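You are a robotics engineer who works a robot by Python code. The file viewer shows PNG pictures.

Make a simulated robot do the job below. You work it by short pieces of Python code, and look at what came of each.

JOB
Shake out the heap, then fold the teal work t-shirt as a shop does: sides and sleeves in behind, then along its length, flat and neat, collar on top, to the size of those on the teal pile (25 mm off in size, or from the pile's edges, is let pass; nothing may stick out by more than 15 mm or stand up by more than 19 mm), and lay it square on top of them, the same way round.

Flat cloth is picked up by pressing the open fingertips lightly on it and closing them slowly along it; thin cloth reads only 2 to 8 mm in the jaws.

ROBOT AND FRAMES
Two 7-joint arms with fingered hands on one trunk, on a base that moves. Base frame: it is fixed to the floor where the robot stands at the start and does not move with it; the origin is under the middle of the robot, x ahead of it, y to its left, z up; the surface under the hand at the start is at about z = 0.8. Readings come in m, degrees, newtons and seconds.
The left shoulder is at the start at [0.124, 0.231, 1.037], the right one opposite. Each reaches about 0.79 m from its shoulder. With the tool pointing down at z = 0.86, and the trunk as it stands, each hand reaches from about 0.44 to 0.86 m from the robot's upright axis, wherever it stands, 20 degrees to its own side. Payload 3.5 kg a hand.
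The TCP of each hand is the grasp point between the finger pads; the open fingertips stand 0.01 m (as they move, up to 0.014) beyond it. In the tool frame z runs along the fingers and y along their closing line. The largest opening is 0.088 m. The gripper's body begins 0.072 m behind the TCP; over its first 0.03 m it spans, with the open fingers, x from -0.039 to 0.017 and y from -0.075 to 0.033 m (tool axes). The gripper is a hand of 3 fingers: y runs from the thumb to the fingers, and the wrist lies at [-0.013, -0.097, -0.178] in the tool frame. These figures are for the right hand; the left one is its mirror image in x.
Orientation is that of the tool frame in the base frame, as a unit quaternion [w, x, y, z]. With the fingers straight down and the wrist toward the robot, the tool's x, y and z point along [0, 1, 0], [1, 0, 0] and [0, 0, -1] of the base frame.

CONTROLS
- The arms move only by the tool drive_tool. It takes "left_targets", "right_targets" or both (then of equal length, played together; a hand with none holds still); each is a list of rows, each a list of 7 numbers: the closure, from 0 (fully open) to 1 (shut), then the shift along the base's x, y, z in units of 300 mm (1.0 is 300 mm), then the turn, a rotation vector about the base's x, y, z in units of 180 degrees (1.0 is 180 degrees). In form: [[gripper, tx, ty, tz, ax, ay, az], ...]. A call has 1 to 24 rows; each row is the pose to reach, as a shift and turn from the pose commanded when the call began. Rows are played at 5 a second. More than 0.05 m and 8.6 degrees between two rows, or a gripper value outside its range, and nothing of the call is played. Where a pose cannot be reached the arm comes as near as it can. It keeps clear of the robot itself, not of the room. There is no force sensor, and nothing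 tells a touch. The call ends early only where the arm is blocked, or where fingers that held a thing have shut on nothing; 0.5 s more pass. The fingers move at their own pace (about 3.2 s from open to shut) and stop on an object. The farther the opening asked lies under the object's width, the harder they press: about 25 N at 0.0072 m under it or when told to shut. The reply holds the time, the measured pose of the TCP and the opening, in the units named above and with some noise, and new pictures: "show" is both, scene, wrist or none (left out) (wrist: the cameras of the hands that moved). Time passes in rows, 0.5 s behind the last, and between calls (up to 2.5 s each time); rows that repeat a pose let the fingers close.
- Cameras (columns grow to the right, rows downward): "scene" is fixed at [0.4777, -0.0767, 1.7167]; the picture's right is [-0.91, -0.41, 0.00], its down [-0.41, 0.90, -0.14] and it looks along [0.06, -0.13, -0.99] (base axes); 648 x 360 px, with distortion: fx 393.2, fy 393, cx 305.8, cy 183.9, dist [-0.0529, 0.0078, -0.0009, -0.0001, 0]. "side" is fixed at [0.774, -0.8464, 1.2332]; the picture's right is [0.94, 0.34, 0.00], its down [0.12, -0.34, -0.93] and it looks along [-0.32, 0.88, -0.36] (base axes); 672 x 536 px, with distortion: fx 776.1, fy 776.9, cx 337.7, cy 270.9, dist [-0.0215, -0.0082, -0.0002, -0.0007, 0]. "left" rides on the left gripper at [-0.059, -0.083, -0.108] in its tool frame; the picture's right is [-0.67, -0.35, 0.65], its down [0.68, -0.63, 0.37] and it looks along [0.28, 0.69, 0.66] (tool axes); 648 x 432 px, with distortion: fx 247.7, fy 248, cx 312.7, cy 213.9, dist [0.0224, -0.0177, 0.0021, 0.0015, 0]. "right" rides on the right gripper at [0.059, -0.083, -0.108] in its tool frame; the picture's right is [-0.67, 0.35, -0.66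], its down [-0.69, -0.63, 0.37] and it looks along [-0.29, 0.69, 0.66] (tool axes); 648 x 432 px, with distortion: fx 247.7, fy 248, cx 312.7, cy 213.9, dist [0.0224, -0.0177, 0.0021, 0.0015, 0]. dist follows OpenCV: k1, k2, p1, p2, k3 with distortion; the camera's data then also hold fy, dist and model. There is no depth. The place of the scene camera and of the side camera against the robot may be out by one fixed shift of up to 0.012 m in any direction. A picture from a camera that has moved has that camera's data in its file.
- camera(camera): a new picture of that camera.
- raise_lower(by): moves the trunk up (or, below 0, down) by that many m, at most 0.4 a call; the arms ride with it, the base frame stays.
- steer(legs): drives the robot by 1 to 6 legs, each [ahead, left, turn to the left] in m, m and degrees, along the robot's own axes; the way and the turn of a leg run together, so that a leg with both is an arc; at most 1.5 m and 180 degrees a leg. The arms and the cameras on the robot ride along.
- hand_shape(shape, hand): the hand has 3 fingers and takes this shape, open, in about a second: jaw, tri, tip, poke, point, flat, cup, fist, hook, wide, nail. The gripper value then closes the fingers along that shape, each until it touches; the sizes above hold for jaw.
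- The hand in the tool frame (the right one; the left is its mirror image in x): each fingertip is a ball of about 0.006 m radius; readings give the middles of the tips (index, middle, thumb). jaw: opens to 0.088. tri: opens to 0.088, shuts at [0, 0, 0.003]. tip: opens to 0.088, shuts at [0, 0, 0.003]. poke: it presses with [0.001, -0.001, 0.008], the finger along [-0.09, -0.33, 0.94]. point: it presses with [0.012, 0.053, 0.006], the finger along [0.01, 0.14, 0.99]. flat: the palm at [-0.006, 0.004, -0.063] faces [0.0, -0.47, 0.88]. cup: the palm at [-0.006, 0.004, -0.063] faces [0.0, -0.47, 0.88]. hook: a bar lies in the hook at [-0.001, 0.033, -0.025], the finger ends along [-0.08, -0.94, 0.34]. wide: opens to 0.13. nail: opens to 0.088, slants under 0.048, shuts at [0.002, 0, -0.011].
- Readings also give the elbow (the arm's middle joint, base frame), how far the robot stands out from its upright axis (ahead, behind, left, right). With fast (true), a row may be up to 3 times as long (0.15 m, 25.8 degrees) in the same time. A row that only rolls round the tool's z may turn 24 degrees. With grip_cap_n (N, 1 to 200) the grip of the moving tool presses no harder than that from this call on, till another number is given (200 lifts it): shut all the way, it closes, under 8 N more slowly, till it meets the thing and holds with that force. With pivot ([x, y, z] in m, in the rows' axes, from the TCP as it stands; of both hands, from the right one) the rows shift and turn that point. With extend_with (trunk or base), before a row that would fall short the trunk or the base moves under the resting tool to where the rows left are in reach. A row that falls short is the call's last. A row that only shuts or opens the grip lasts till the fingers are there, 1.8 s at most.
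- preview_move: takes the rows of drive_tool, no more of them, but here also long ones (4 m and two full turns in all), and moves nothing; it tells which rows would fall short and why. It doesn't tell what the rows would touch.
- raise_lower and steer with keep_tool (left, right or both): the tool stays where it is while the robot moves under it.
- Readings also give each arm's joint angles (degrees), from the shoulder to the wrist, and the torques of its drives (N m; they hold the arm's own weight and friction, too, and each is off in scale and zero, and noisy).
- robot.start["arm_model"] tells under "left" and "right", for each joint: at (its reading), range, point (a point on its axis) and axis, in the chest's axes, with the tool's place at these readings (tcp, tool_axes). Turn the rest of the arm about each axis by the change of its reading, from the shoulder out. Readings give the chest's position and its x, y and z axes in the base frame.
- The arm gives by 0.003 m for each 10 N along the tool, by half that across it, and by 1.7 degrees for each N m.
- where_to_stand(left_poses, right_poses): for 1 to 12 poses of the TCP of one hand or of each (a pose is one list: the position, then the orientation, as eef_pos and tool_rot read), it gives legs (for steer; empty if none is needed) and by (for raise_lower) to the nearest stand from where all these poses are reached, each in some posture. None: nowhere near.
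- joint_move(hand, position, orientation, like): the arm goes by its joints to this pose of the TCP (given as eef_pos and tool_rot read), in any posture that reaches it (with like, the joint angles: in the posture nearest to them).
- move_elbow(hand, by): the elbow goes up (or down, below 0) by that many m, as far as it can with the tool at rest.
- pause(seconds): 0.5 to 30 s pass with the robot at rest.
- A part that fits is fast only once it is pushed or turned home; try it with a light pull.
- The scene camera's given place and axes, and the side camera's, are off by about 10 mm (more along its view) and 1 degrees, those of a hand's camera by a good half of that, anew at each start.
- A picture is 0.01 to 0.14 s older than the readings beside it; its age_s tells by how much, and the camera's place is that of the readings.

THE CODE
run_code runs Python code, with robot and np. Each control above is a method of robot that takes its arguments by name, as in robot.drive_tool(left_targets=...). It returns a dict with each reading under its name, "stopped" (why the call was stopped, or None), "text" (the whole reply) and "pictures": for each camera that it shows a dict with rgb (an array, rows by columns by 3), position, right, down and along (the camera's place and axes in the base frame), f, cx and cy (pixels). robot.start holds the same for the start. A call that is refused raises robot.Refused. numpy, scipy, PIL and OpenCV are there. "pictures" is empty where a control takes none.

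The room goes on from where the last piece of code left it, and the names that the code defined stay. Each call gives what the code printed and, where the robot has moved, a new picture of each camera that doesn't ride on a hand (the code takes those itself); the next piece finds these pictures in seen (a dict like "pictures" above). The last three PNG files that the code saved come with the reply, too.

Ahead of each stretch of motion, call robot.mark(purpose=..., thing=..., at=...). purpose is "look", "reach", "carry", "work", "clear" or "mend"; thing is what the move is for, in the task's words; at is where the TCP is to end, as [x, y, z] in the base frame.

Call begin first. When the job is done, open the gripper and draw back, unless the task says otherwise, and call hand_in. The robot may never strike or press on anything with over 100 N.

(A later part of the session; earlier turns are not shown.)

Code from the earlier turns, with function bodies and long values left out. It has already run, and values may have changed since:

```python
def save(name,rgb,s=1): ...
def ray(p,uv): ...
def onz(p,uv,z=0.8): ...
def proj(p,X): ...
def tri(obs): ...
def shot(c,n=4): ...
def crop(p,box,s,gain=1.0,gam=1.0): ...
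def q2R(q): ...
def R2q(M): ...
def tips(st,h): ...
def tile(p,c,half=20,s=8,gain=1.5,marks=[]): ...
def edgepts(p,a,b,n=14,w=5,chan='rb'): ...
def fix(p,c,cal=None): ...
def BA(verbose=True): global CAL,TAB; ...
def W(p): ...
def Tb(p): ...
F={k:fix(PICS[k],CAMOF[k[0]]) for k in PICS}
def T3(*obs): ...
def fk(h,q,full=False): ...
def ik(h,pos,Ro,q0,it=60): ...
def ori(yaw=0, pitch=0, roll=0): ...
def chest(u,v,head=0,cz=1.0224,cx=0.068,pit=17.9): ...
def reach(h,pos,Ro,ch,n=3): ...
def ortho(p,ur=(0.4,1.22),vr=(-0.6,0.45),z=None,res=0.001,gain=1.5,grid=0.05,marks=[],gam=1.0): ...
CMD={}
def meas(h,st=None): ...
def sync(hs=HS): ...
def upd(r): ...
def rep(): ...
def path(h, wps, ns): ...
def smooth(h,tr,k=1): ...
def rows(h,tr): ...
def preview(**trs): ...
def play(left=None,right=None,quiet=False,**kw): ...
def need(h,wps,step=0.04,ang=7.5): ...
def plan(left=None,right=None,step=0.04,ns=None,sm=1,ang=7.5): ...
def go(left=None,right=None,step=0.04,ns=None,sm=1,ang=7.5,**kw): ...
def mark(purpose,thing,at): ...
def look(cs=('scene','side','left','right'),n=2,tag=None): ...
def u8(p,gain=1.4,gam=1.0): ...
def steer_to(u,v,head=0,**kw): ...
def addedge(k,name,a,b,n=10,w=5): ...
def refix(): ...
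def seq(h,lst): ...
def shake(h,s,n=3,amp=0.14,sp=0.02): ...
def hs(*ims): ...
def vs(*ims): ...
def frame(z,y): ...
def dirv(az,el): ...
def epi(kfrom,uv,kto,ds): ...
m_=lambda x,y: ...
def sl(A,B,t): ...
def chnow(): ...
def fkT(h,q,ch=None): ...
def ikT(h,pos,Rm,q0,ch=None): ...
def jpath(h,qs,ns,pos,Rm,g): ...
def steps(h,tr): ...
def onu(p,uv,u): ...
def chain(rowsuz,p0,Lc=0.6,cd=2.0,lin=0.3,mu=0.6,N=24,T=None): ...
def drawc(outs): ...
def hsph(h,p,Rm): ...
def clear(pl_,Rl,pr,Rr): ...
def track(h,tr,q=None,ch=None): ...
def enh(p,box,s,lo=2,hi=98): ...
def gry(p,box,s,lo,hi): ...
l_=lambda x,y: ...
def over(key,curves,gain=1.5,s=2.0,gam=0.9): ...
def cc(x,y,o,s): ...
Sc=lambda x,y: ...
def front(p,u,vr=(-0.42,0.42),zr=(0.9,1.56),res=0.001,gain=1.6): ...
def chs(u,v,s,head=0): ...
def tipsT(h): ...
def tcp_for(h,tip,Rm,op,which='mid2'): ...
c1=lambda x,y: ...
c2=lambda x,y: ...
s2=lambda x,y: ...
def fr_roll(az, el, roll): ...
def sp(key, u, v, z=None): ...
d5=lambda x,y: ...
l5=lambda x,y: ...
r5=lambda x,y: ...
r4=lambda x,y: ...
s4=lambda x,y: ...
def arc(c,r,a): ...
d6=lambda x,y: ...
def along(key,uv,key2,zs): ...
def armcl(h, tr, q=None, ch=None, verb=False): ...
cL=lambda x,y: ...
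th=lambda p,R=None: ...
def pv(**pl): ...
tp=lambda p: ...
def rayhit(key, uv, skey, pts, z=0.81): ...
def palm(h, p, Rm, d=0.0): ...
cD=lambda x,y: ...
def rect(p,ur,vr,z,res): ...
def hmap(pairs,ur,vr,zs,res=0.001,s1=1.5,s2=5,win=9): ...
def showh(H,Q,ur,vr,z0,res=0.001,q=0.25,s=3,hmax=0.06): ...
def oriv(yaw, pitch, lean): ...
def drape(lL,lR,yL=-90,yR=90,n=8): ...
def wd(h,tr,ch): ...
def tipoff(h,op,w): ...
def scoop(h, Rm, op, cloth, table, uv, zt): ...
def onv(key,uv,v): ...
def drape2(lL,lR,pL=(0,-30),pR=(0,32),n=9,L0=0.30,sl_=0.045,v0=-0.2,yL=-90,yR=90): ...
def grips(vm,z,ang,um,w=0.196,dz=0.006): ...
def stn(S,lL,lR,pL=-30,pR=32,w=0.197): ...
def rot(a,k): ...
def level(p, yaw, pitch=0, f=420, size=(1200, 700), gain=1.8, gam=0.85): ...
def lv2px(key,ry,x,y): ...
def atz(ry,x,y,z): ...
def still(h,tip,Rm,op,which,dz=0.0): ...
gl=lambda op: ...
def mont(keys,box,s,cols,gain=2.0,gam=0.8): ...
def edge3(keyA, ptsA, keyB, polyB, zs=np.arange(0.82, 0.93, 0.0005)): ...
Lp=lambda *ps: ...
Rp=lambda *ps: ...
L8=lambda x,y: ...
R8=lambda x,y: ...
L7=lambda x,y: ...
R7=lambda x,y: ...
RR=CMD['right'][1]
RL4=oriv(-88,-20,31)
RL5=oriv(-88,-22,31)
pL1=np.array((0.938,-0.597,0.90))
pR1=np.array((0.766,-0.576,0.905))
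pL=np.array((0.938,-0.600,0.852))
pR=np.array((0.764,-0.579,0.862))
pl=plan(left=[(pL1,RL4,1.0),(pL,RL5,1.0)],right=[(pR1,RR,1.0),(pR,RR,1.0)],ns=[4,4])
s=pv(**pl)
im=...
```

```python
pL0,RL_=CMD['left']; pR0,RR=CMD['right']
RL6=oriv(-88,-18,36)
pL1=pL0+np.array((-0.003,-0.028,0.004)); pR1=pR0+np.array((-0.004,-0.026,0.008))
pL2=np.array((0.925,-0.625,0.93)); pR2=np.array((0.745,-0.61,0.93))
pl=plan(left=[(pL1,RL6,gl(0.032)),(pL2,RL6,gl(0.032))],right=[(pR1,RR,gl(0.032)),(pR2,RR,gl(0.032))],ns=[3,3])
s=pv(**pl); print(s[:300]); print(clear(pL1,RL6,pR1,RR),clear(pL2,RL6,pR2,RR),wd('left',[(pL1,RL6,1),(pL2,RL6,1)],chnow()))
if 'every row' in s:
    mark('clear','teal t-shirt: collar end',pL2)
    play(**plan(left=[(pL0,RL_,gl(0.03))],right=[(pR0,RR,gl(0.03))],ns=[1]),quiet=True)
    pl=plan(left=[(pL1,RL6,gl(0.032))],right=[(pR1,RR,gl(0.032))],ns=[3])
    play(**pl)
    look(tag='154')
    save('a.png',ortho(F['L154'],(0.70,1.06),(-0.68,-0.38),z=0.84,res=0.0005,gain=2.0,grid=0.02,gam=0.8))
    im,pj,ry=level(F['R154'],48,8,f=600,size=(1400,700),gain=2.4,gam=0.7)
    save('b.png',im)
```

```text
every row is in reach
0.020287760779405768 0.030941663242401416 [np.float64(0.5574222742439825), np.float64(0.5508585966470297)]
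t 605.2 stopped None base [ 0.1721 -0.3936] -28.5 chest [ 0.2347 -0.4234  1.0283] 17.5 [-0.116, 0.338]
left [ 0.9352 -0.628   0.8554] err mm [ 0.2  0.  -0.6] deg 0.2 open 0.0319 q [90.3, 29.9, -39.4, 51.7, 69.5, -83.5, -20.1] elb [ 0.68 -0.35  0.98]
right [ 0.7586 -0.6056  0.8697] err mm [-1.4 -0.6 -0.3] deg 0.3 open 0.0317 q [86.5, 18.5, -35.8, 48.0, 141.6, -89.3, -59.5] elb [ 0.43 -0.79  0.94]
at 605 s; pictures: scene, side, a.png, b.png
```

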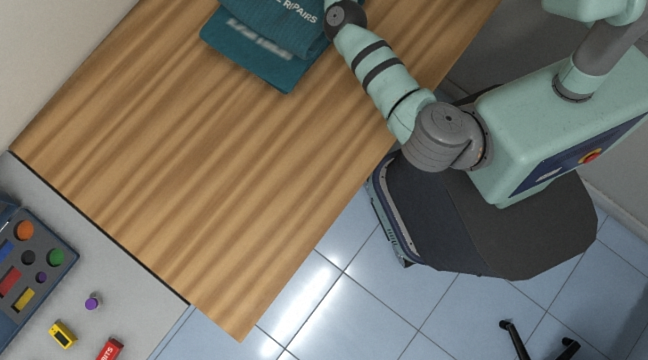

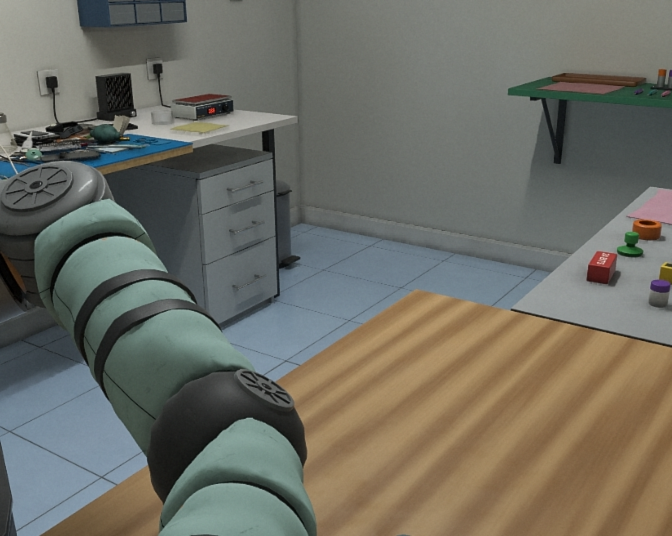

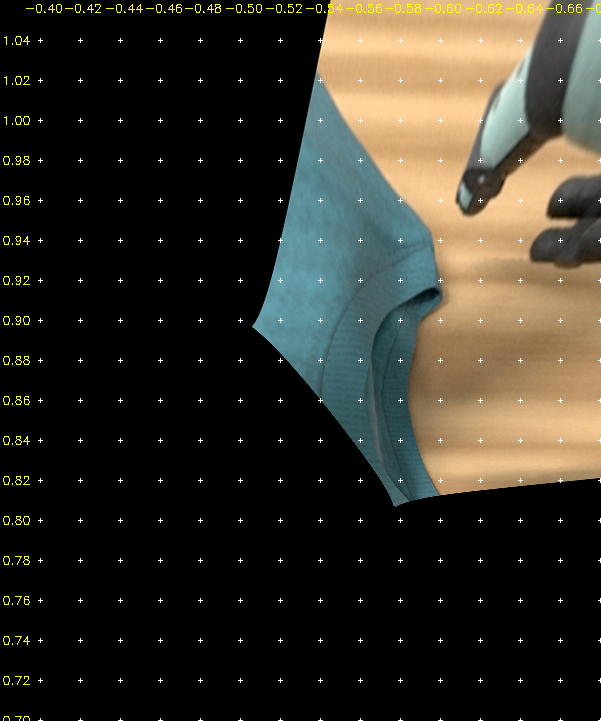

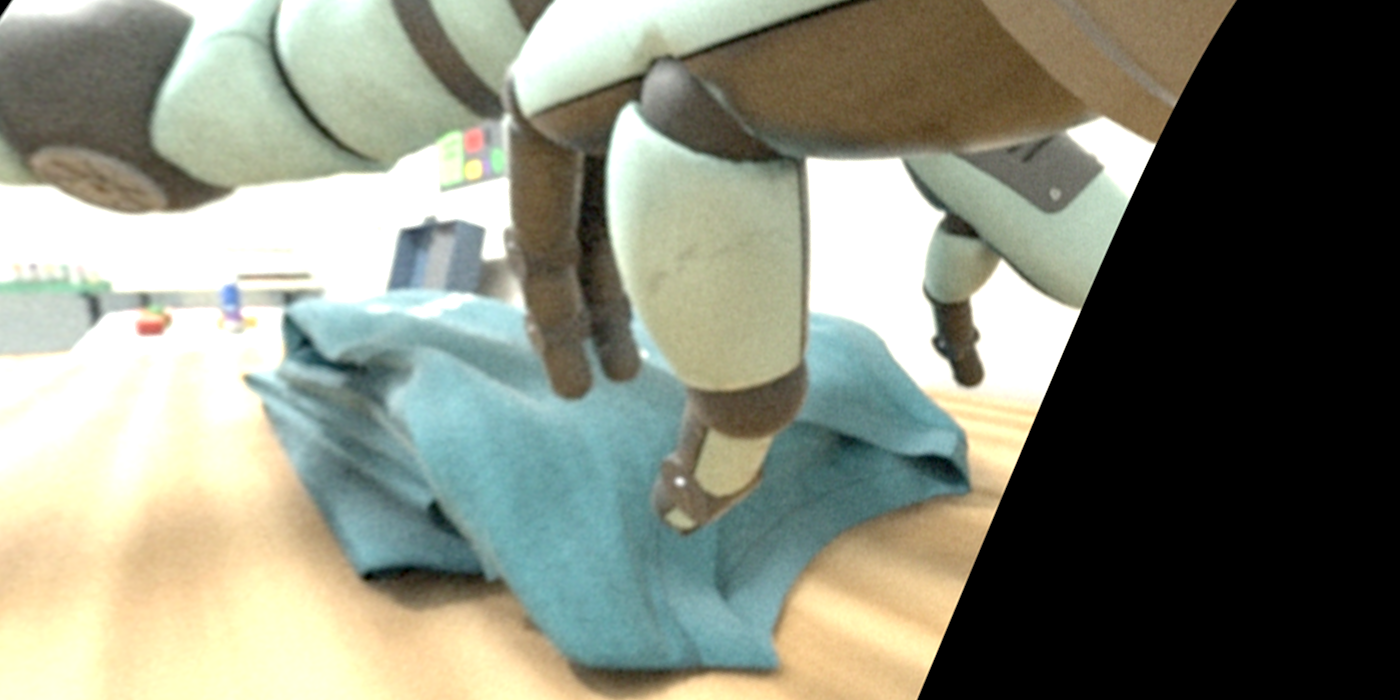

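```python
RLf=oriv(-88,30,18); RRf=oriv(88,-32,12)
for st in ((0.18,-0.21,-23),(0.18,-0.17,-20),(0.18,-0.25,-20),(0.18,-0.21,-14),(0.18,-0.27,-10)):
    ch=chest(*st,cz=1.0275)
    trL=[(np.array((0.955,-0.30,0.93)),RLf,0),(np.array((0.96,-0.295,0.855)),RLf,0),(np.array((0.94,-0.21,0.87)),RLf,0),(np.array((0.94,-0.17,0.86)),RLf,0)]
    trR=[(np.array((0.775,-0.30,0.93)),RRf,0),(np.array((0.775,-0.295,0.855)),RRf,0),(np.array((0.76,-0.21,0.87)),RRf,0),(np.array((0.76,-0.17,0.86)),RRf,0)]
    print(st,np.round(wd('left',trL,ch),3),np.round(wd('right',trR,ch),3))
    try:
        print(armcl('left',trL,ch=ch,verb=True)); print(armcl('right',trR,ch=ch,verb=True))
    except Exception as e: print('err',e)
print(clear(trL[1][0],RLf,trR[1][0],RRf))
for h in ('left','right'): print([j['range'] for j in robot.start['arm_model'][h]['joints']] if 'joints' in robot.start['arm_model'][h] else robot.start['arm_model'][h].keys())
```

```text
(0.18, -0.21, -23) [0.527 0.538 0.51  0.513] [0.583 0.577 0.597 0.616]
[ 0.955 -0.3    0.93 ] elb [ 0.67 -0.    0.93] wr [ 0.91 -0.13  1.03] 0.129 0.0002 [ 71.  45. -10.  65. 109. -71. -38.]
[ 0.96  -0.295  0.855] elb [ 0.66 -0.01  0.89] wr [ 0.91 -0.13  0.96] 0.094 0.0002 [ 66.  40.  -9.  61. 108. -67. -49.]
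[ 0.94 -0.21  0.87] elb [0.64 0.06 0.89] wr [ 0.89 -0.04  0.97] 0.088 0.0 [ 55.  50.  -2.  72. 117. -73. -46.]
[ 0.94 -0.17  0.86] elb [0.63 0.08 0.88] wr [ 0.89 -0.    0.96] 0.086 0.0 [ 51.  52.   1.  71. 121. -76. -50.]
0.086
[ 0.775 -0.3    0.93 ] elb [ 0.5  -0.43  1.09] wr [ 0.75 -0.29  1.13] 0.289 0.0 [ 123.   -0.  -67.   31.  125. -106.  -26.]
[ 0.775 -0.295  0.855] elb [ 0.51 -0.44  1.05] wr [ 0.75 -0.28  1.06] 0.249 0.0 [116.  -1. -71.  36. 118. -97. -27.]
[ 0.76 -0.21  0.87] elb [ 0.48 -0.35  1.05] wr [ 0.73 -0.2   1.07] 0.257 0.006 [126. -20. -63.   5. 116. -98. -35.]
[ 0.76 -0.17  0.86] elb [ 0.49 -0.35  1.05] wr [ 0.73 -0.2   1.07] 0.254 0.0494 [126. -20. -56.   5. 107. -95. -33.]
0.249
(0.18, -0.17, -20) [0.546 0.556 0.52  0.52 ] [0.558 0.551 0.567 0.584]
[ 0.955 -0.3    0.93 ] elb [0.67 0.   0.94] wr [ 0.91 -0.13  1.03] 0.141 0.0 [ 79.  36. -14.  56. 104. -69. -41.]
[ 0.96  -0.295  0.855] elb [ 0.66 -0.    0.91] wr [ 0.91 -0.13  0.96] 0.109 0.0003 [ 74.  32. -12.  52. 104. -65. -52.]
[ 0.94 -0.21  0.87] elb [0.64 0.07 0.89] wr [ 0.89 -0.04  0.97] 0.091 0.0 [ 63.  43.  -8.  68. 111. -71. -45.]
[ 0.94 -0.17  0.86] elb [0.63 0.1  0.88] wr [ 0.89 -0.    0.96] 0.086 0.0 [ 59.  45.  -5.  68. 115. -73. -48.]
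0.086
[ 0.775 -0.3    0.93 ] elb [ 0.52 -0.45  1.08] wr [ 0.75 -0.29  1.13] 0.287 0.0 [ 118.   15.  -68.   50.  125. -107.  -20.]
[ 0.775 -0.295  0.855] elb [ 0.52 -0.46  1.04] wr [ 0.75 -0.28  1.06] 0.245 0.0002 [111.  13. -71.  54. 117. -99. -21.]
[ 0.76 -0.21  0.87] elb [ 0.52 -0.39  1.05] wr [ 0.74 -0.2   1.07] 0.257 0.0 [117.   1. -71.  44. 118. -99. -17.]
[ 0.76 -0.17  0.86] elb [ 0.51 -0.33  1.05] wr [ 0.74 -0.16  1.06] 0.253 0.0001 [119.  -9. -70.  29. 117. -98. -22.]
0.245
(0.18, -0.25, -20) [0.532 0.543 0.52  0.525] [0.583 0.578 0.604 0.625]
[ 0.955 -0.3    0.93 ] elb [ 0.66 -0.02  0.93] wr [ 0.91 -0.13  1.03] 0.131 0.0003 [ 72.  44. -10.  63. 112. -74. -41.]
[ 0.96  -0.295  0.855] elb [ 0.65 -0.03  0.9 ] wr [ 0.91 -0.13  0.96] 0.098 0.0002 [ 67.  40.  -8.  58. 112. -71. -52.]
[ 0.94 -0.21  0.87] elb [0.63 0.04 0.89] wr [ 0.89 -0.04  0.97] 0.093 0.0 [ 57.  49.  -2.  68. 120. -77. -49.]
[ 0.94 -0.17  0.86] elb [0.62 0.06 0.89] wr [ 0.89 -0.    0.96] 0.092 0.0 [ 54.  52.   1.  66. 125. -81. -52.]
0.092
[ 0.775 -0.3    0.93 ] elb [ 0.51 -0.44  1.09] wr [ 0.75 -0.29  1.13] 0.29 0.0001 [ 124.   -1.  -68.   30.  125. -106.  -23.]
[ 0.775 -0.295  0.855] elb [ 0.52 -0.45  1.05] wr [ 0.75 -0.28  1.06] 0.251 0.0 [117.  -2. -72.  35. 118. -97. -24.]
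[ 0.76 -0.21  0.87] elb [ 0.49 -0.38  1.05] wr [ 0.73 -0.21  1.07] 0.257 0.0175 [126. -20. -61.   5. 113. -98. -31.]
[ 0.76 -0.17  0.86] elb [ 0.49 -0.38  1.05] wr [ 0.73 -0.22  1.07] 0.254 0.0645 [126. -20. -54.   5. 104. -95. -29.]
0.251
(0.18, -0.21, -14) [0.56  0.57  0.538 0.539] [0.542 0.536 0.558 0.578]
[ 0.955 -0.3    0.93 ] elb [ 0.65 -0.02  0.95] wr [ 0.91 -0.13  1.03] 0.154 0.0001 [ 84.  31. -14.  48. 107. -72. -47.]
[ 0.96  -0.295  0.855] elb [ 0.64 -0.03  0.92] wr [ 0.91 -0.13  0.96] 0.125 0.0004 [ 79.  27. -12.  43. 107. -69. -58.]
[ 0.94 -0.21  0.87] elb [0.63 0.05 0.9 ] wr [ 0.89 -0.04  0.97] 0.1 0.0 [ 69.  38.  -9.  60. 113. -75. -50.]
[ 0.94 -0.17  0.86] elb [0.62 0.07 0.89] wr [ 0.89 -0.    0.96] 0.096 0.0 [ 66.  41.  -6.  60. 117. -78. -52.]
0.096
[ 0.775 -0.3    0.93 ] elb [ 0.55 -0.48  1.09] wr [ 0.75 -0.29  1.13] 0.29 0.0001 [ 117.   20.  -70.   58.  125. -107.  -12.]
[ 0.775 -0.295  0.855] elb [ 0.55 -0.49  1.04] wr [ 0.75 -0.28  1.06] 0.247 0.0002 [110.  19. -72.  61. 116. -99. -13.]
[ 0.76 -0.21  0.87] elb [ 0.55 -0.41  1.06] wr [ 0.74 -0.2   1.07] 0.259 0.0 [ 116.    6.  -72.   50.  118. -100.  -10.]
[ 0.76 -0.17  0.86] elb [ 0.53 -0.36  1.05] wr [ 0.74 -0.16  1.06] 0.253 0.0004 [118.  -4. -71.  36. 117. -98. -14.]
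0.247
(0.18, -0.27, -10) [0.566 0.577 0.552 0.556] [0.547 0.541 0.571 0.594]
[ 0.955 -0.3    0.93 ] elb [ 0.64 -0.05  0.96] wr [ 0.91 -0.13  1.03] 0.161 0.0002 [ 85.  31. -13.  45. 112. -77. -50.]
[ 0.96  -0.295  0.855] elb [ 0.63 -0.06  0.93] wr [ 0.91 -0.13  0.96] 0.135 0.0 [ 81.  27. -11.  38. 112. -74. -62.]
[ 0.94 -0.21  0.87] elb [0.62 0.01 0.91] wr [ 0.89 -0.04  0.97] 0.112 0.0 [ 71.  37.  -8.  54. 118. -82. -54.]
[ 0.94 -0.17  0.86] elb [0.61 0.03 0.91] wr [ 0.89 -0.    0.96] 0.111 0.0 [ 69.  40.  -6.  52. 122. -86. -57.]
0.111
[ 0.775 -0.3    0.93 ] elb [ 0.56 -0.5   1.09] wr [ 0.75 -0.29  1.13] 0.294 0.0 [ 119.   18.  -71.   56.  126. -106.   -7.]
[ 0.775 -0.295  0.855] elb [ 0.57 -0.5   1.05] wr [ 0.75 -0.28  1.06] 0.251 0.0002 [111.  16. -74.  59. 117. -98.  -8.]
[ 0.76 -0.21  0.87] elb [ 0.55 -0.42  1.06] wr [ 0.74 -0.2   1.07] 0.261 0.0 [118.   0. -73.  41. 119. -99.  -9.]
[ 0.76 -0.17  0.86] elb [ 0.5  -0.33  1.05] wr [ 0.73 -0.16  1.06] 0.253 0.0029 [123. -16. -72.  13. 120. -97. -21.]
0.251
0.05550347200414374
dict_keys(['at', 'range', 'point', 'axis', 'slides', 'tcp', 'tool_axes'])
dict_keys(['at', 'range', 'point', 'axis', 'slides', 'tcp', 'tool_axes'])
at 605 s; pictures: none, as the robot has not moved
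```

```python
RLa=oriv(-88,10,25); RRa=oriv(88,0,18)
pL1=np.array((0.93,-0.622,0.92)); pR1=np.array((0.752,-0.612,0.93))
pL2=np.array((0.925,-0.60,0.985)); pR2=np.array((0.745,-0.625,0.985))
pl=plan(left=[(pL1,oriv(-88,-10,33),gl(0.045)),(pL2,RLa,gl(0.06))],right=[(pR1,oriv(88,22,15),gl(0.045)),(pR2,RRa,gl(0.06))],ns=[3,4])
s=pv(**pl); print(s[:300]); print(clear(pL1,oriv(-88,-10,33),pR1,oriv(88,22,15)),clear(pL2,RLa,pR2,RRa))
if 'every row' in s:
    mark('reach','teal t-shirt: fold edge',np.array((0.96,-0.295,0.855)))
    play(**pl)
    look(tag='155')
    steer_to(0.178,-0.17,-17)
    rep()
    look(tag='156')
    save('a.png',ortho(F['R155'],(0.66,1.08),(-0.68,-0.14),z=0.86,res=0.0006,gain=2.0,grid=0.02,gam=0.8))
    save('b.png',crop(F['R155'],(0,0,648,432),2,1.8,0.8))
    save('c.png',hs(crop(F['L156'],(0,0,648,432),1.3,1.8,0.8),crop(F['R156'],(0,0,648,432),1.3,1.8,0.8)))
```

```text
every row is in reach
0.03287030028942249 0.06825138416536425
t 607.1 stopped None base [ 0.1721 -0.3936] -28.5 chest [ 0.2343 -0.4223  1.0291] 17.4 [-0.116, 0.338]
left [ 0.9247 -0.5979  0.9846] err mm [-0.3  2.1 -0.4] deg 0.3 open 0.0601 q [87.4, 43.2, -24.2, 67.3, 88.7, -83.0, -12.8] elb [ 0.69 -0.28  1.  ]
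right [ 0.7438 -0.6248  0.9851] err mm [-1.2  0.2  0.1] deg 0.3 open 0.0594 q [106.6, 27.9, -48.5, 60.4, 133.4, -96.8, -37.3] elb [ 0.44 -0.8   1.06]
t 609.2 stopped None base [ 0.1827 -0.1644] -17.1 chest [ 0.2453 -0.185   1.0291] 17.4 [-0.117, 0.337]
left [ 0.9568 -0.2183  0.9851] err mm [0. 0. 0.] deg 0.0 open 0.0601 q [87.3, 43.3, -24.1, 67.5, 88.8, -83.0, -12.7] elb [0.67 0.05 1.  ]
right [ 0.7849 -0.2806  0.9851] err mm [0. 0. 0.] deg 0.0 open 0.0605 q [106.6, 27.9, -48.5, 60.4, 133.4, -96.8, -37.3] elb [ 0.52 -0.52  1.06]
at 609 s; pictures: scene, side, a.png, b.png, c.png
```

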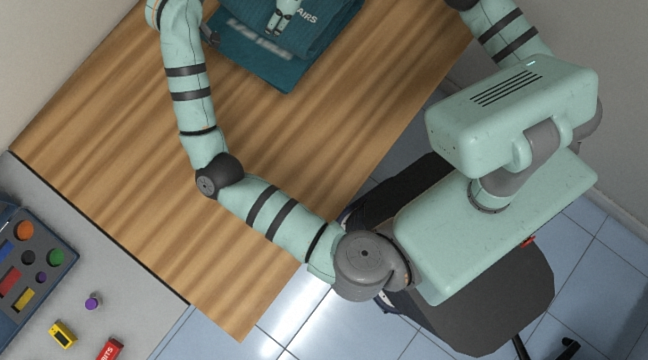

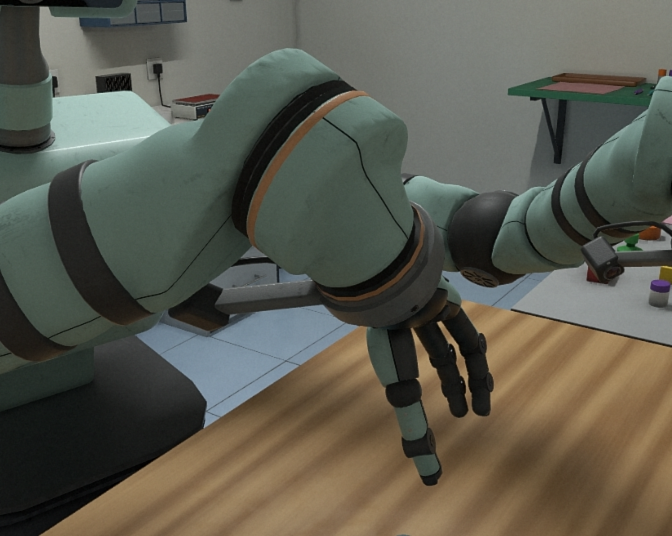

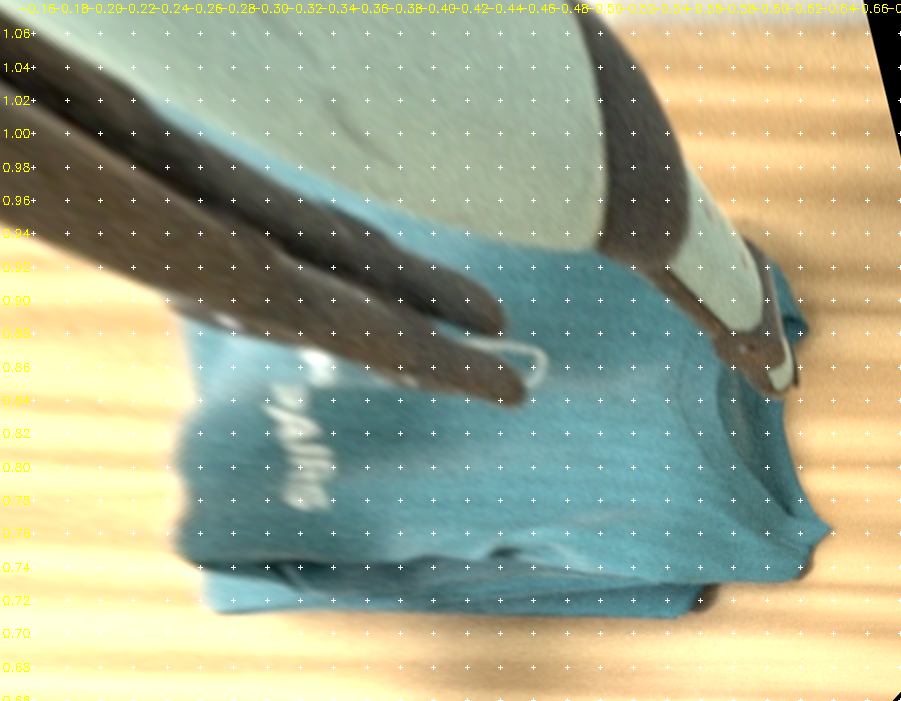

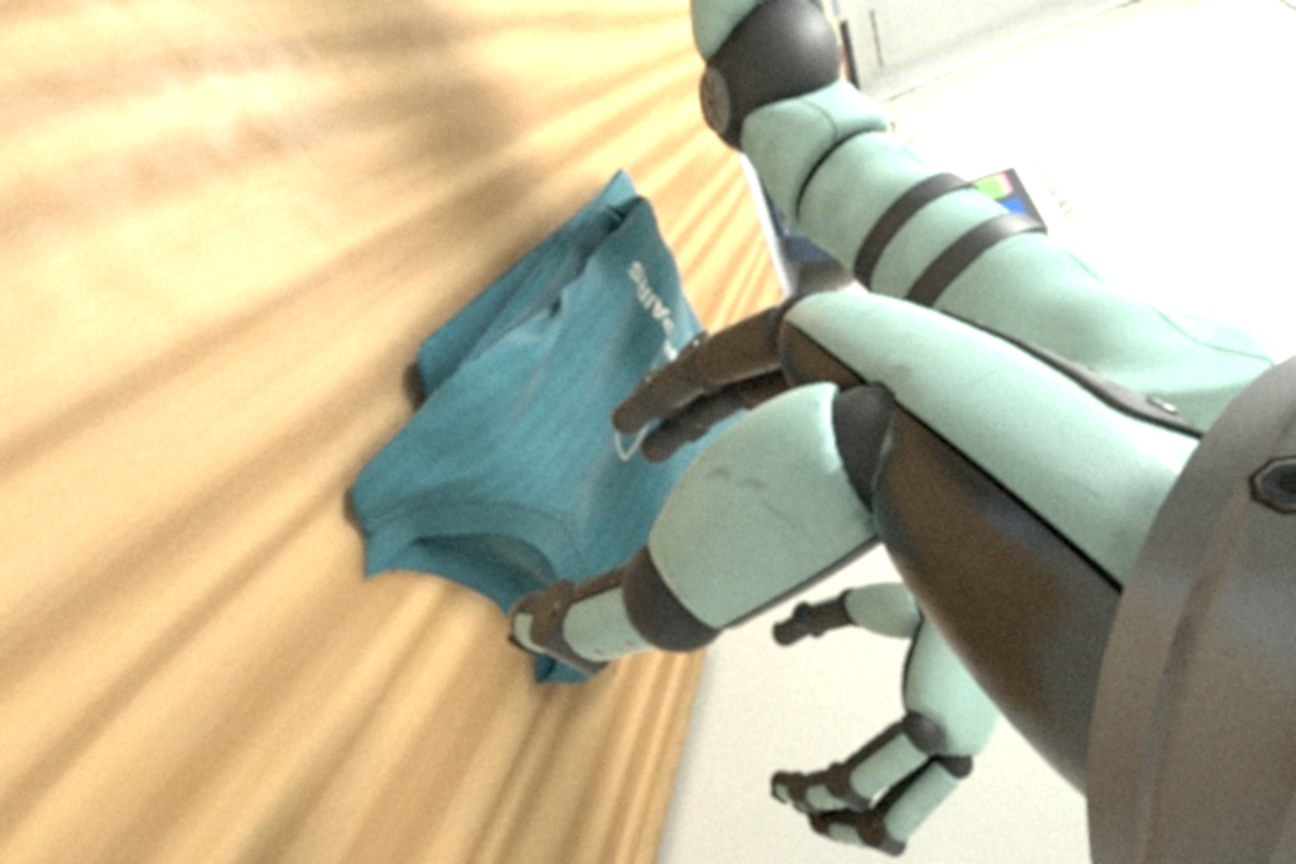

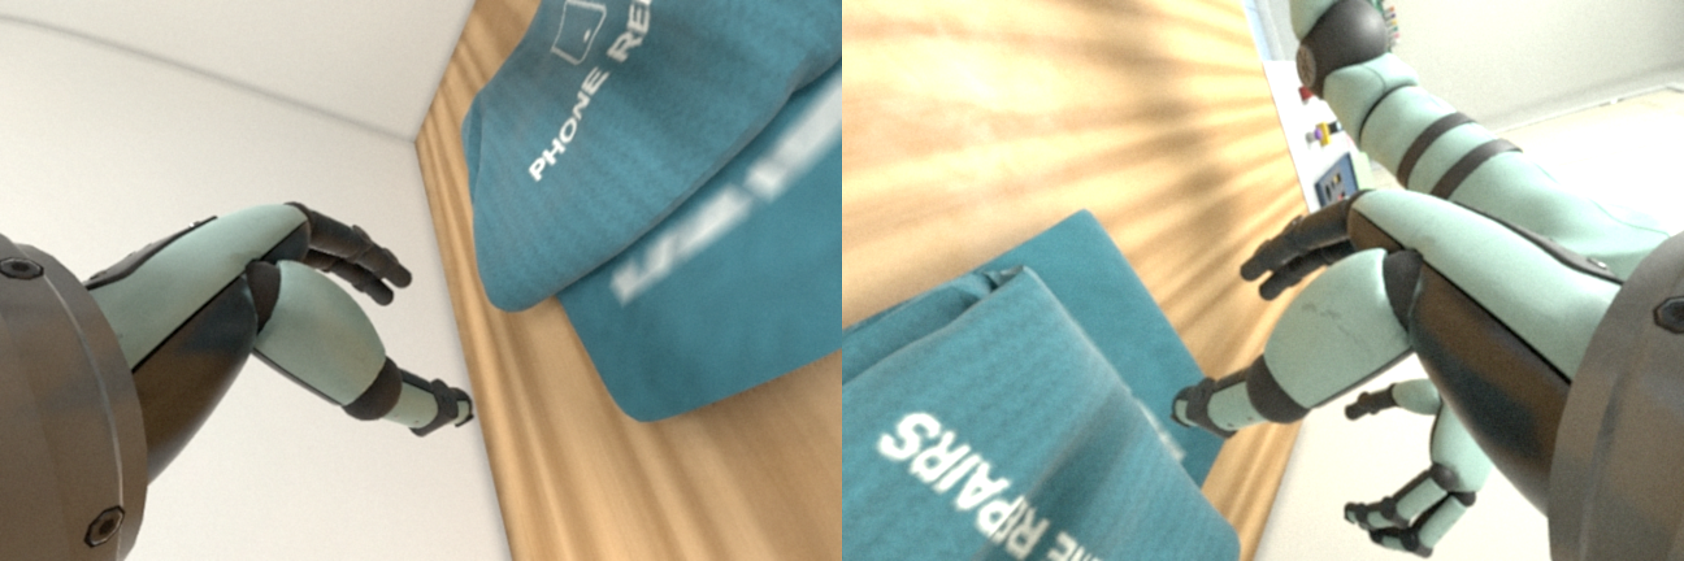

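```python
for k in ('L156','R156','S156'): print(k,Tb(np.array(F[k]['position'])))
a=ortho(F['L156'],(0.68,1.08),(-0.50,-0.14),z=0.86,res=0.0006,gain=2.0,grid=0.02,gam=0.8)
b=ortho(F['R156'],(0.68,1.08),(-0.50,-0.14),z=0.86,res=0.0006,gain=1.6,grid=0.02,gam=0.8)
c=ortho(F['S154'],(0.68,1.08),(-0.50,-0.14),z=0.86,res=0.0006,gain=1.6,grid=0.02,gam=0.8)
save('a.png',hs(hs(a,b),c))
im,pj,ry=level(F['L156'],-70,45,f=600,size=(1200,800),gain=2.2,gam=0.75)
save('b.png',im)
im,pj,ry=level(F['R156'],45,55,f=600,size=(1200,800),gain=1.7,gam=0.8)
save('c.png',im)
```

```text
L156 [ 0.8409 -0.1476  1.0452]
R156 [ 0.7192 -0.3689  1.0696]
S156 [0.4743 0.0428 1.715 ]
at 609 s; pictures: a.png, b.png, c.png
```

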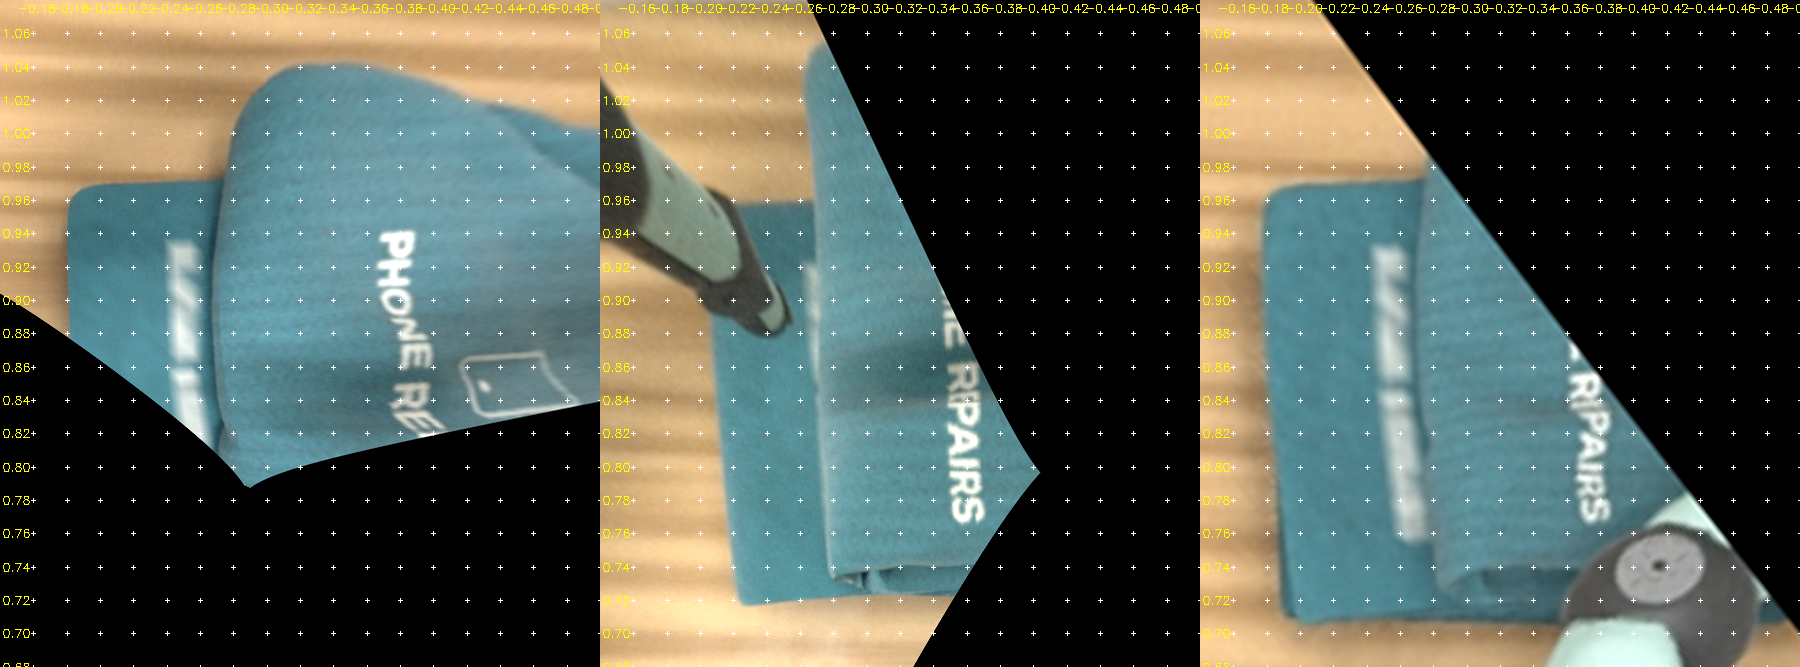

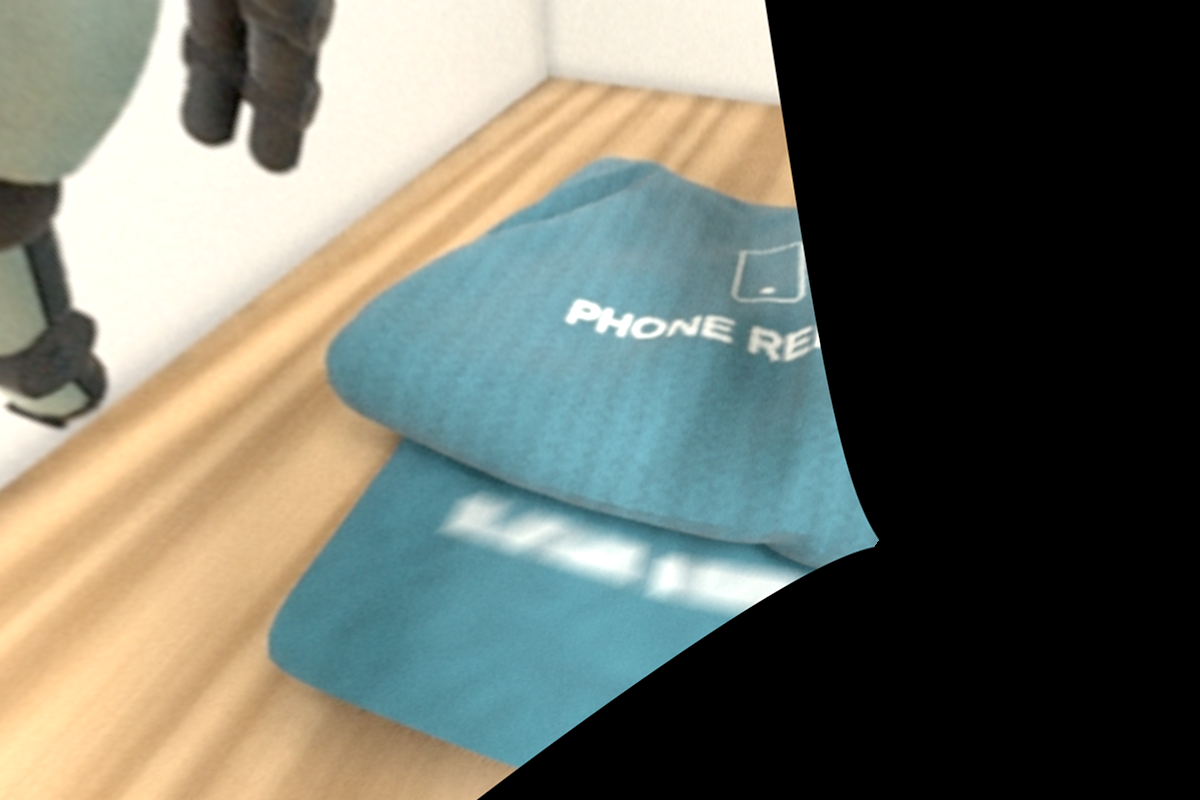

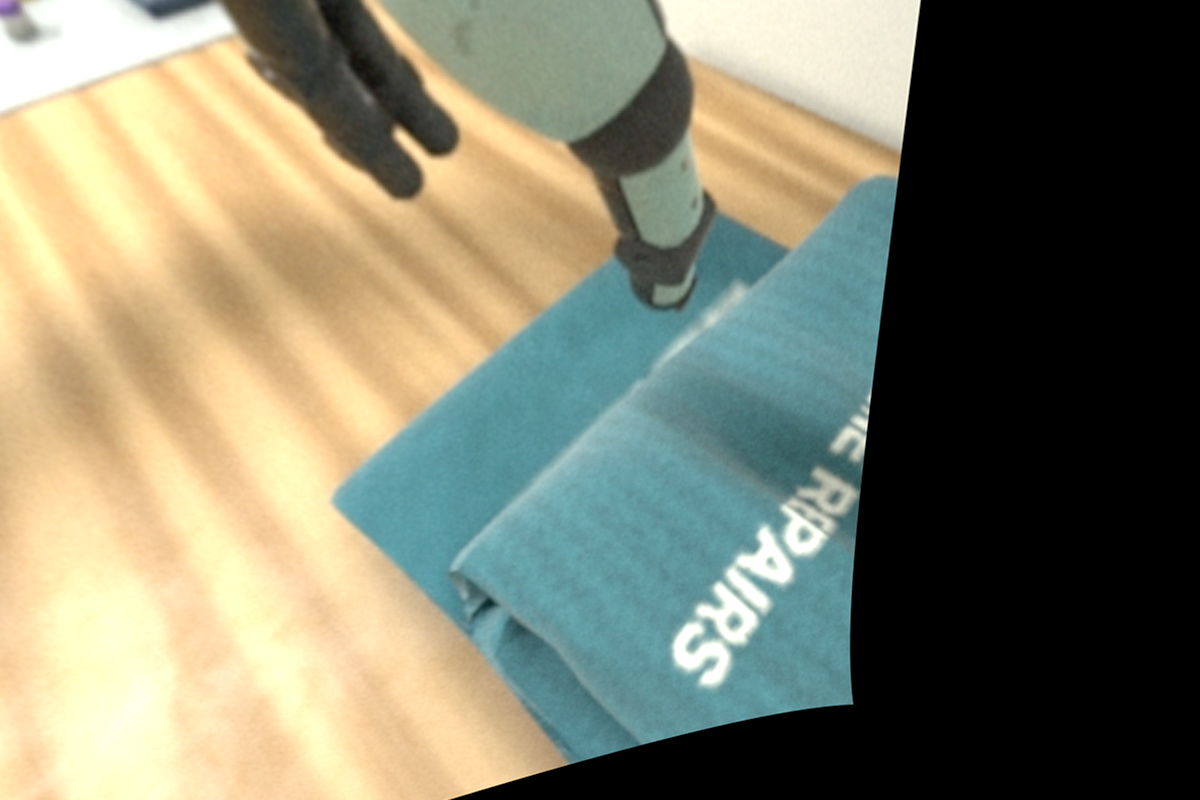

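```python
save('a.png',crop(F['L156'],(330,0,648,340),3.5,2.0,0.75))
save('b.png',crop(F['R156'],(0,140,340,432),3.5,1.6,0.8))
try:
    ur,vr=(0.70,1.06),(-0.42,-0.16)
    H,Q=hmap([('L156','R156')],ur,vr,np.arange(0.82,0.91,0.001))
    save('c.png',showh(H,Q,ur,vr,0.83,hmax=0.07))
except Exception as e:
    import traceback; traceback.print_exc()
```

```text
at 609 s; pictures: a.png, b.png, c.png
```

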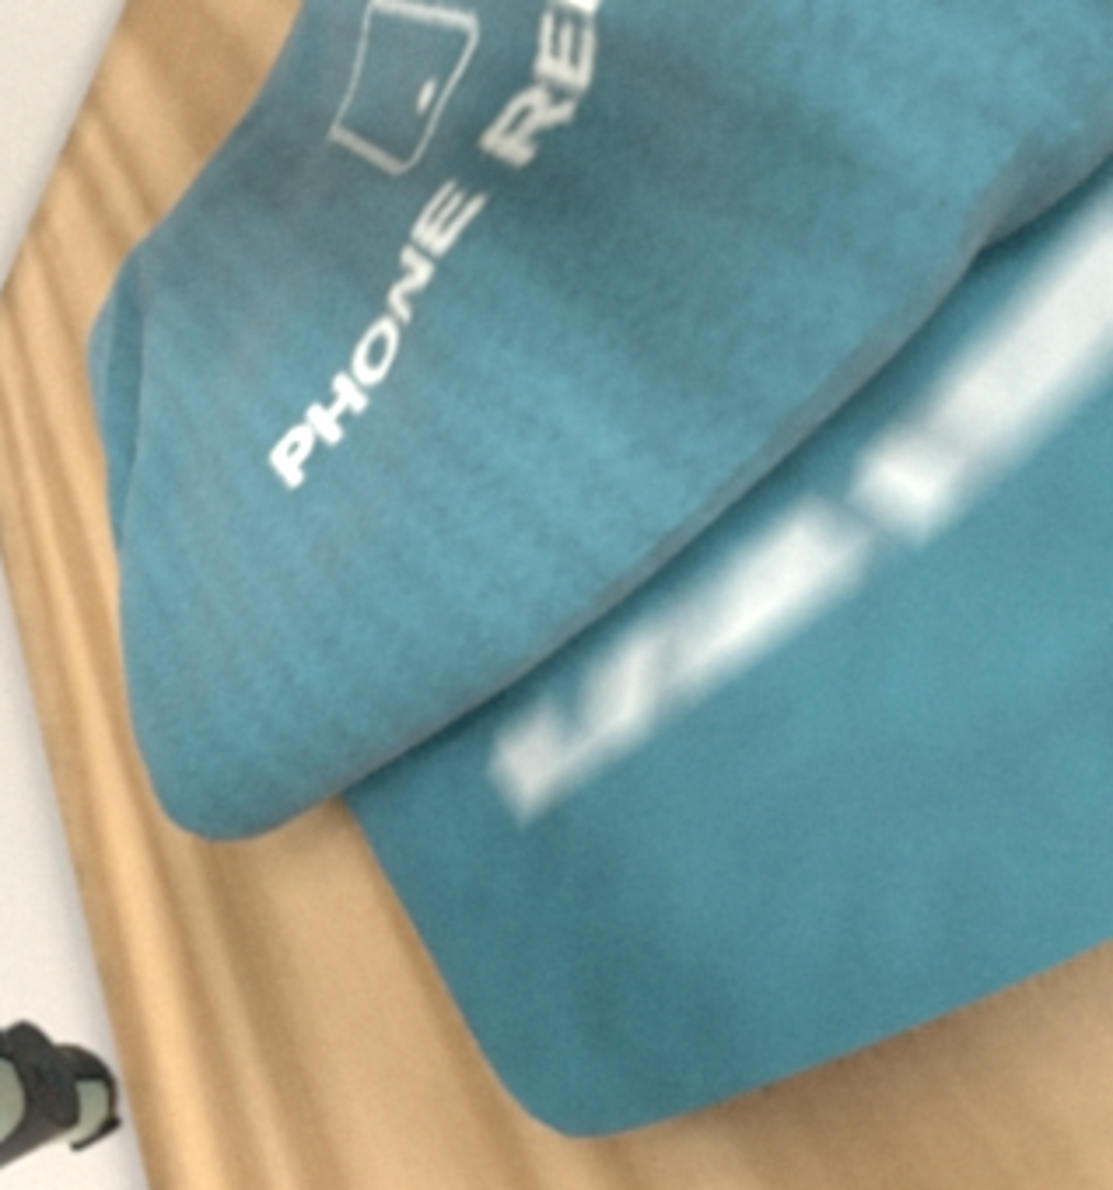

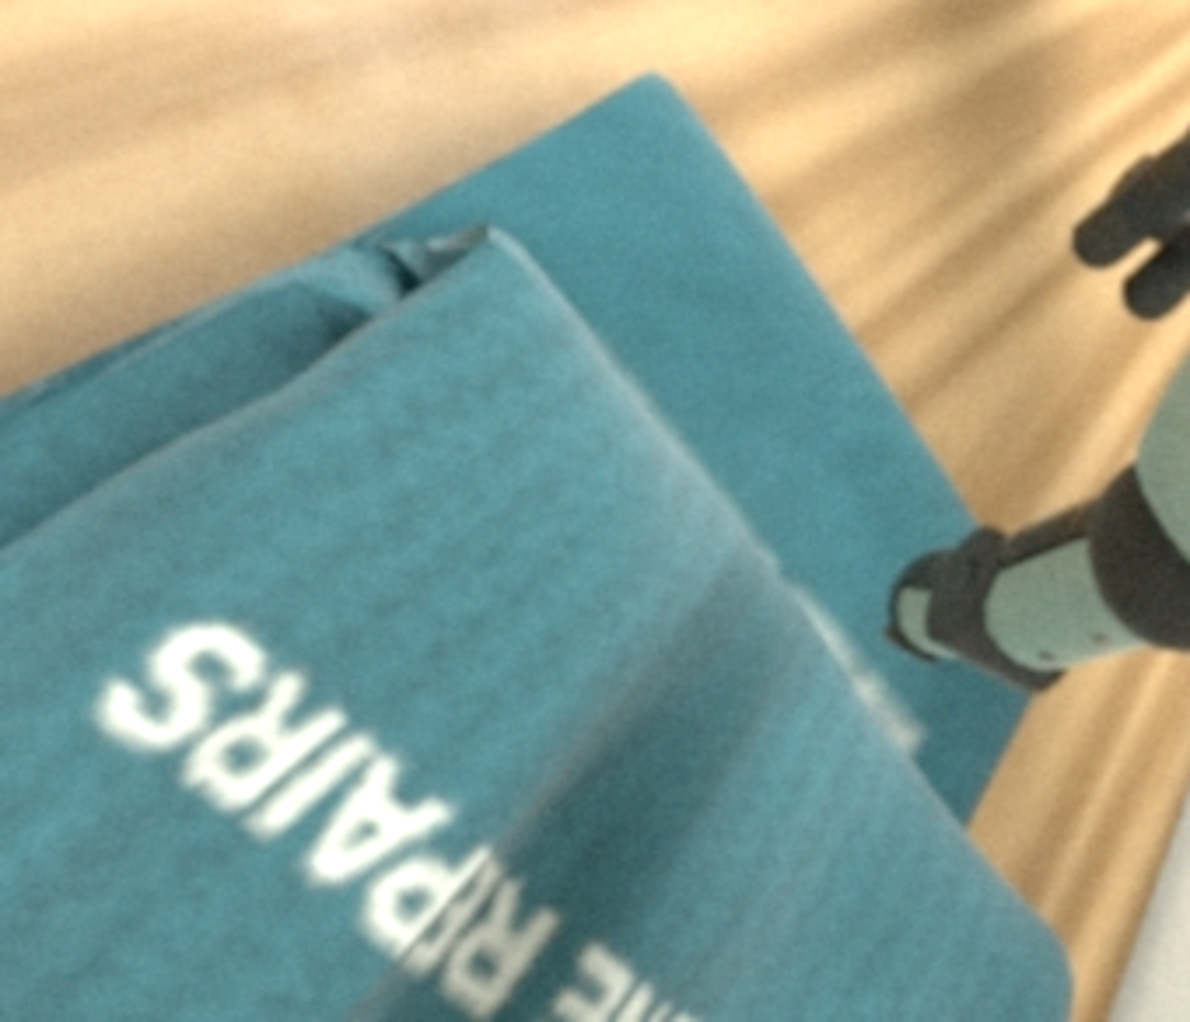

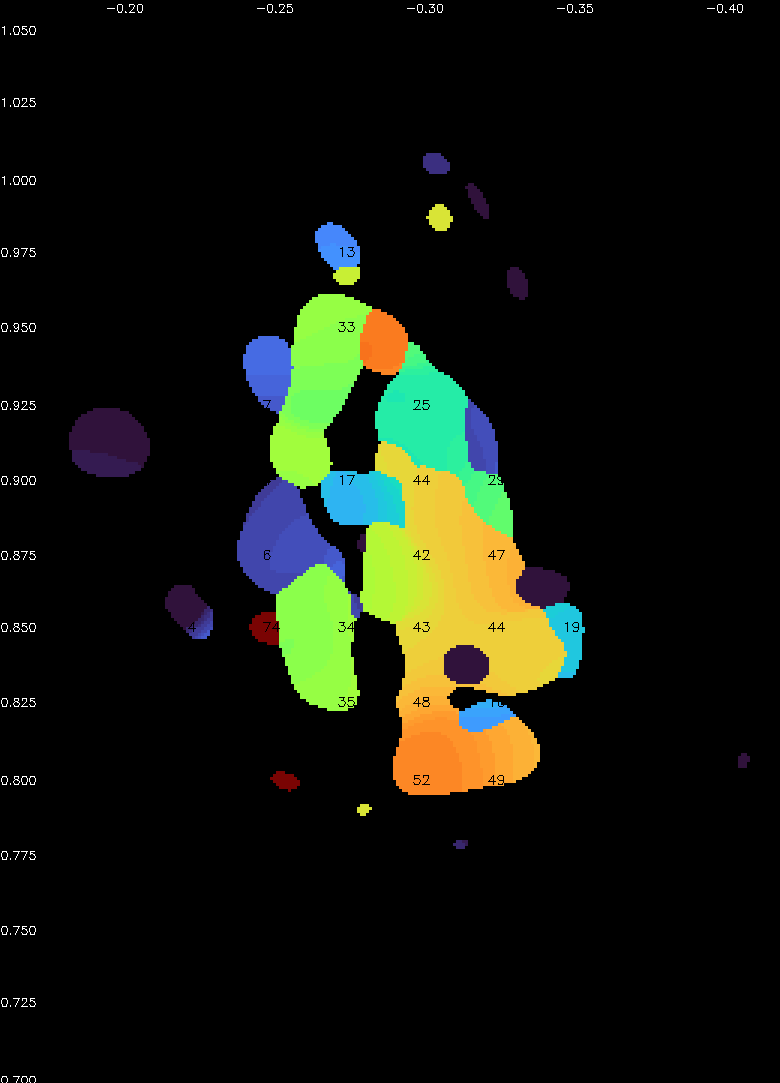

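```python
print('far corner',T3(('L156',(385.7,238.6)),('R156',(302.9,411.4))))
print('near corner',T3(('R156',(140,205.7)),('R155',(321,97.5))))
print('R foot',T3(('L156',(330+522/3.5,165/3.5)),('R156',(555/3.5,140+905/3.5))))
for z in (0.85,0.86,0.87,0.88):
    print(z,[np.round(onz(F['L156'],(330+x/3.5,y/3.5),z),3)[:2] for x,y in ((128,700),(160,810),(220,840),(345,792),(520,678),(720,515),(975,255))])
    print('   R',[np.round(onz(F['R156'],(x/3.5,140+y/3.5),z),3)[:2] for x,y in ((490,230),(600,355),(770,560),(965,835),(1060,950))])
print(T3(('L156',(330+292/3.5,488/3.5)),('S148',(243,0))) if 0 else '')
ch=chnow()
for lean in (18,24,30):
  for pit in (25,32):
    R_=oriv(-88,pit,lean)
    print(lean,pit,[np.round(wd('left',[(np.array((u,-0.30,0.86)),R_,0)],ch),3) for u in (0.96,0.98,0.995)], armcl('left',[(np.array((0.98,-0.30,0.86)),R_,0),(np.array((0.95,-0.18,0.85)),R_,0)],ch=ch))
```

```text
far corner (array([ 1.0021, -0.2754,  0.8839]), [[2.0, -0.1], [1.3, 1.4]])
near corner (array([ 0.7341, -0.2872,  0.8765]), [[0.9, 1.8], [-0.3, -0.8]])
R foot (array([ 0.8471, -0.3498,  0.8802]), [[2.6, -1.1], [1.0, 2.5]])
0.85 [array([[ 0.929, -0.617,  0.85 ]]), array([[ 0.944, -0.565,  0.85 ]]), array([[ 0.929, -0.533,  0.85 ]]), array([[ 0.883, -0.505,  0.85 ]]), array([[ 0.831, -0.486,  0.85 ]]), array([[ 0.785, -0.475,  0.85 ]]), array([[ 0.735, -0.469,  0.85 ]])]
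   R [array([[ 0.648, -0.443,  0.85 ]]), array([[ 0.685, -0.448,  0.85 ]]), array([[ 0.759, -0.46 ,  0.85 ]]), array([[ 0.882, -0.489,  0.85 ]]), array([[ 0.958, -0.502,  0.85 ]])]
0.86 [array([[ 0.922, -0.603,  0.86 ]]), array([[ 0.936, -0.554,  0.86 ]]), array([[ 0.921, -0.523,  0.86 ]]), array([[ 0.878, -0.496,  0.86 ]]), array([[ 0.829, -0.478,  0.86 ]]), array([[ 0.785, -0.468,  0.86 ]]), array([[ 0.737, -0.463,  0.86 ]])]
   R [array([[ 0.646, -0.447,  0.86 ]]), array([[ 0.681, -0.452,  0.86 ]]), array([[ 0.752, -0.463,  0.86 ]]), array([[ 0.87, -0.49,  0.86]]), array([[ 0.942, -0.503,  0.86 ]])]
0.87 [array([[ 0.914, -0.589,  0.87 ]]), array([[ 0.928, -0.543,  0.87 ]]), array([[ 0.914, -0.513,  0.87 ]]), array([[ 0.873, -0.488,  0.87 ]]), array([[ 0.826, -0.471,  0.87 ]]), array([[ 0.785, -0.461,  0.87 ]]), array([[ 0.74 , -0.457,  0.87 ]])]
   R [array([[ 0.644, -0.451,  0.87 ]]), array([[ 0.678, -0.456,  0.87 ]]), array([[ 0.745, -0.467,  0.87 ]]), array([[ 0.858, -0.492,  0.87 ]]), array([[ 0.926, -0.504,  0.87 ]])]
0.88 [array([[ 0.907, -0.575,  0.88 ]]), array([[ 0.919, -0.531,  0.88 ]]), array([[ 0.906, -0.504,  0.88 ]]), array([[ 0.868, -0.48 ,  0.88 ]]), array([[ 0.824, -0.464,  0.88 ]]), array([[ 0.785, -0.455,  0.88 ]]), array([[ 0.742, -0.45 ,  0.88 ]])]
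   R [array([[ 0.643, -0.455,  0.88 ]]), array([[ 0.675, -0.459,  0.88 ]]), array([[ 0.738, -0.47 ,  0.88 ]]), array([[ 0.845, -0.494,  0.88 ]]), array([[ 0.91 , -0.506,  0.88 ]])]

18 25 [array([0.57]), array([0.59]), array([0.604])] 0.102
18 32 [array([0.569]), array([0.589]), array([0.603])] 0.089
24 25 [array([0.555]), array([0.574]), array([0.588])] 0.089
24 32 [array([0.554]), array([0.573]), array([0.587])] 0.075
30 25 [array([0.541]), array([0.56]), array([0.574])] 0.079
30 32 [array([0.54]), array([0.559]), array([0.573])] 0.064
at 609 s; pictures: none, as the robot has not moved
```

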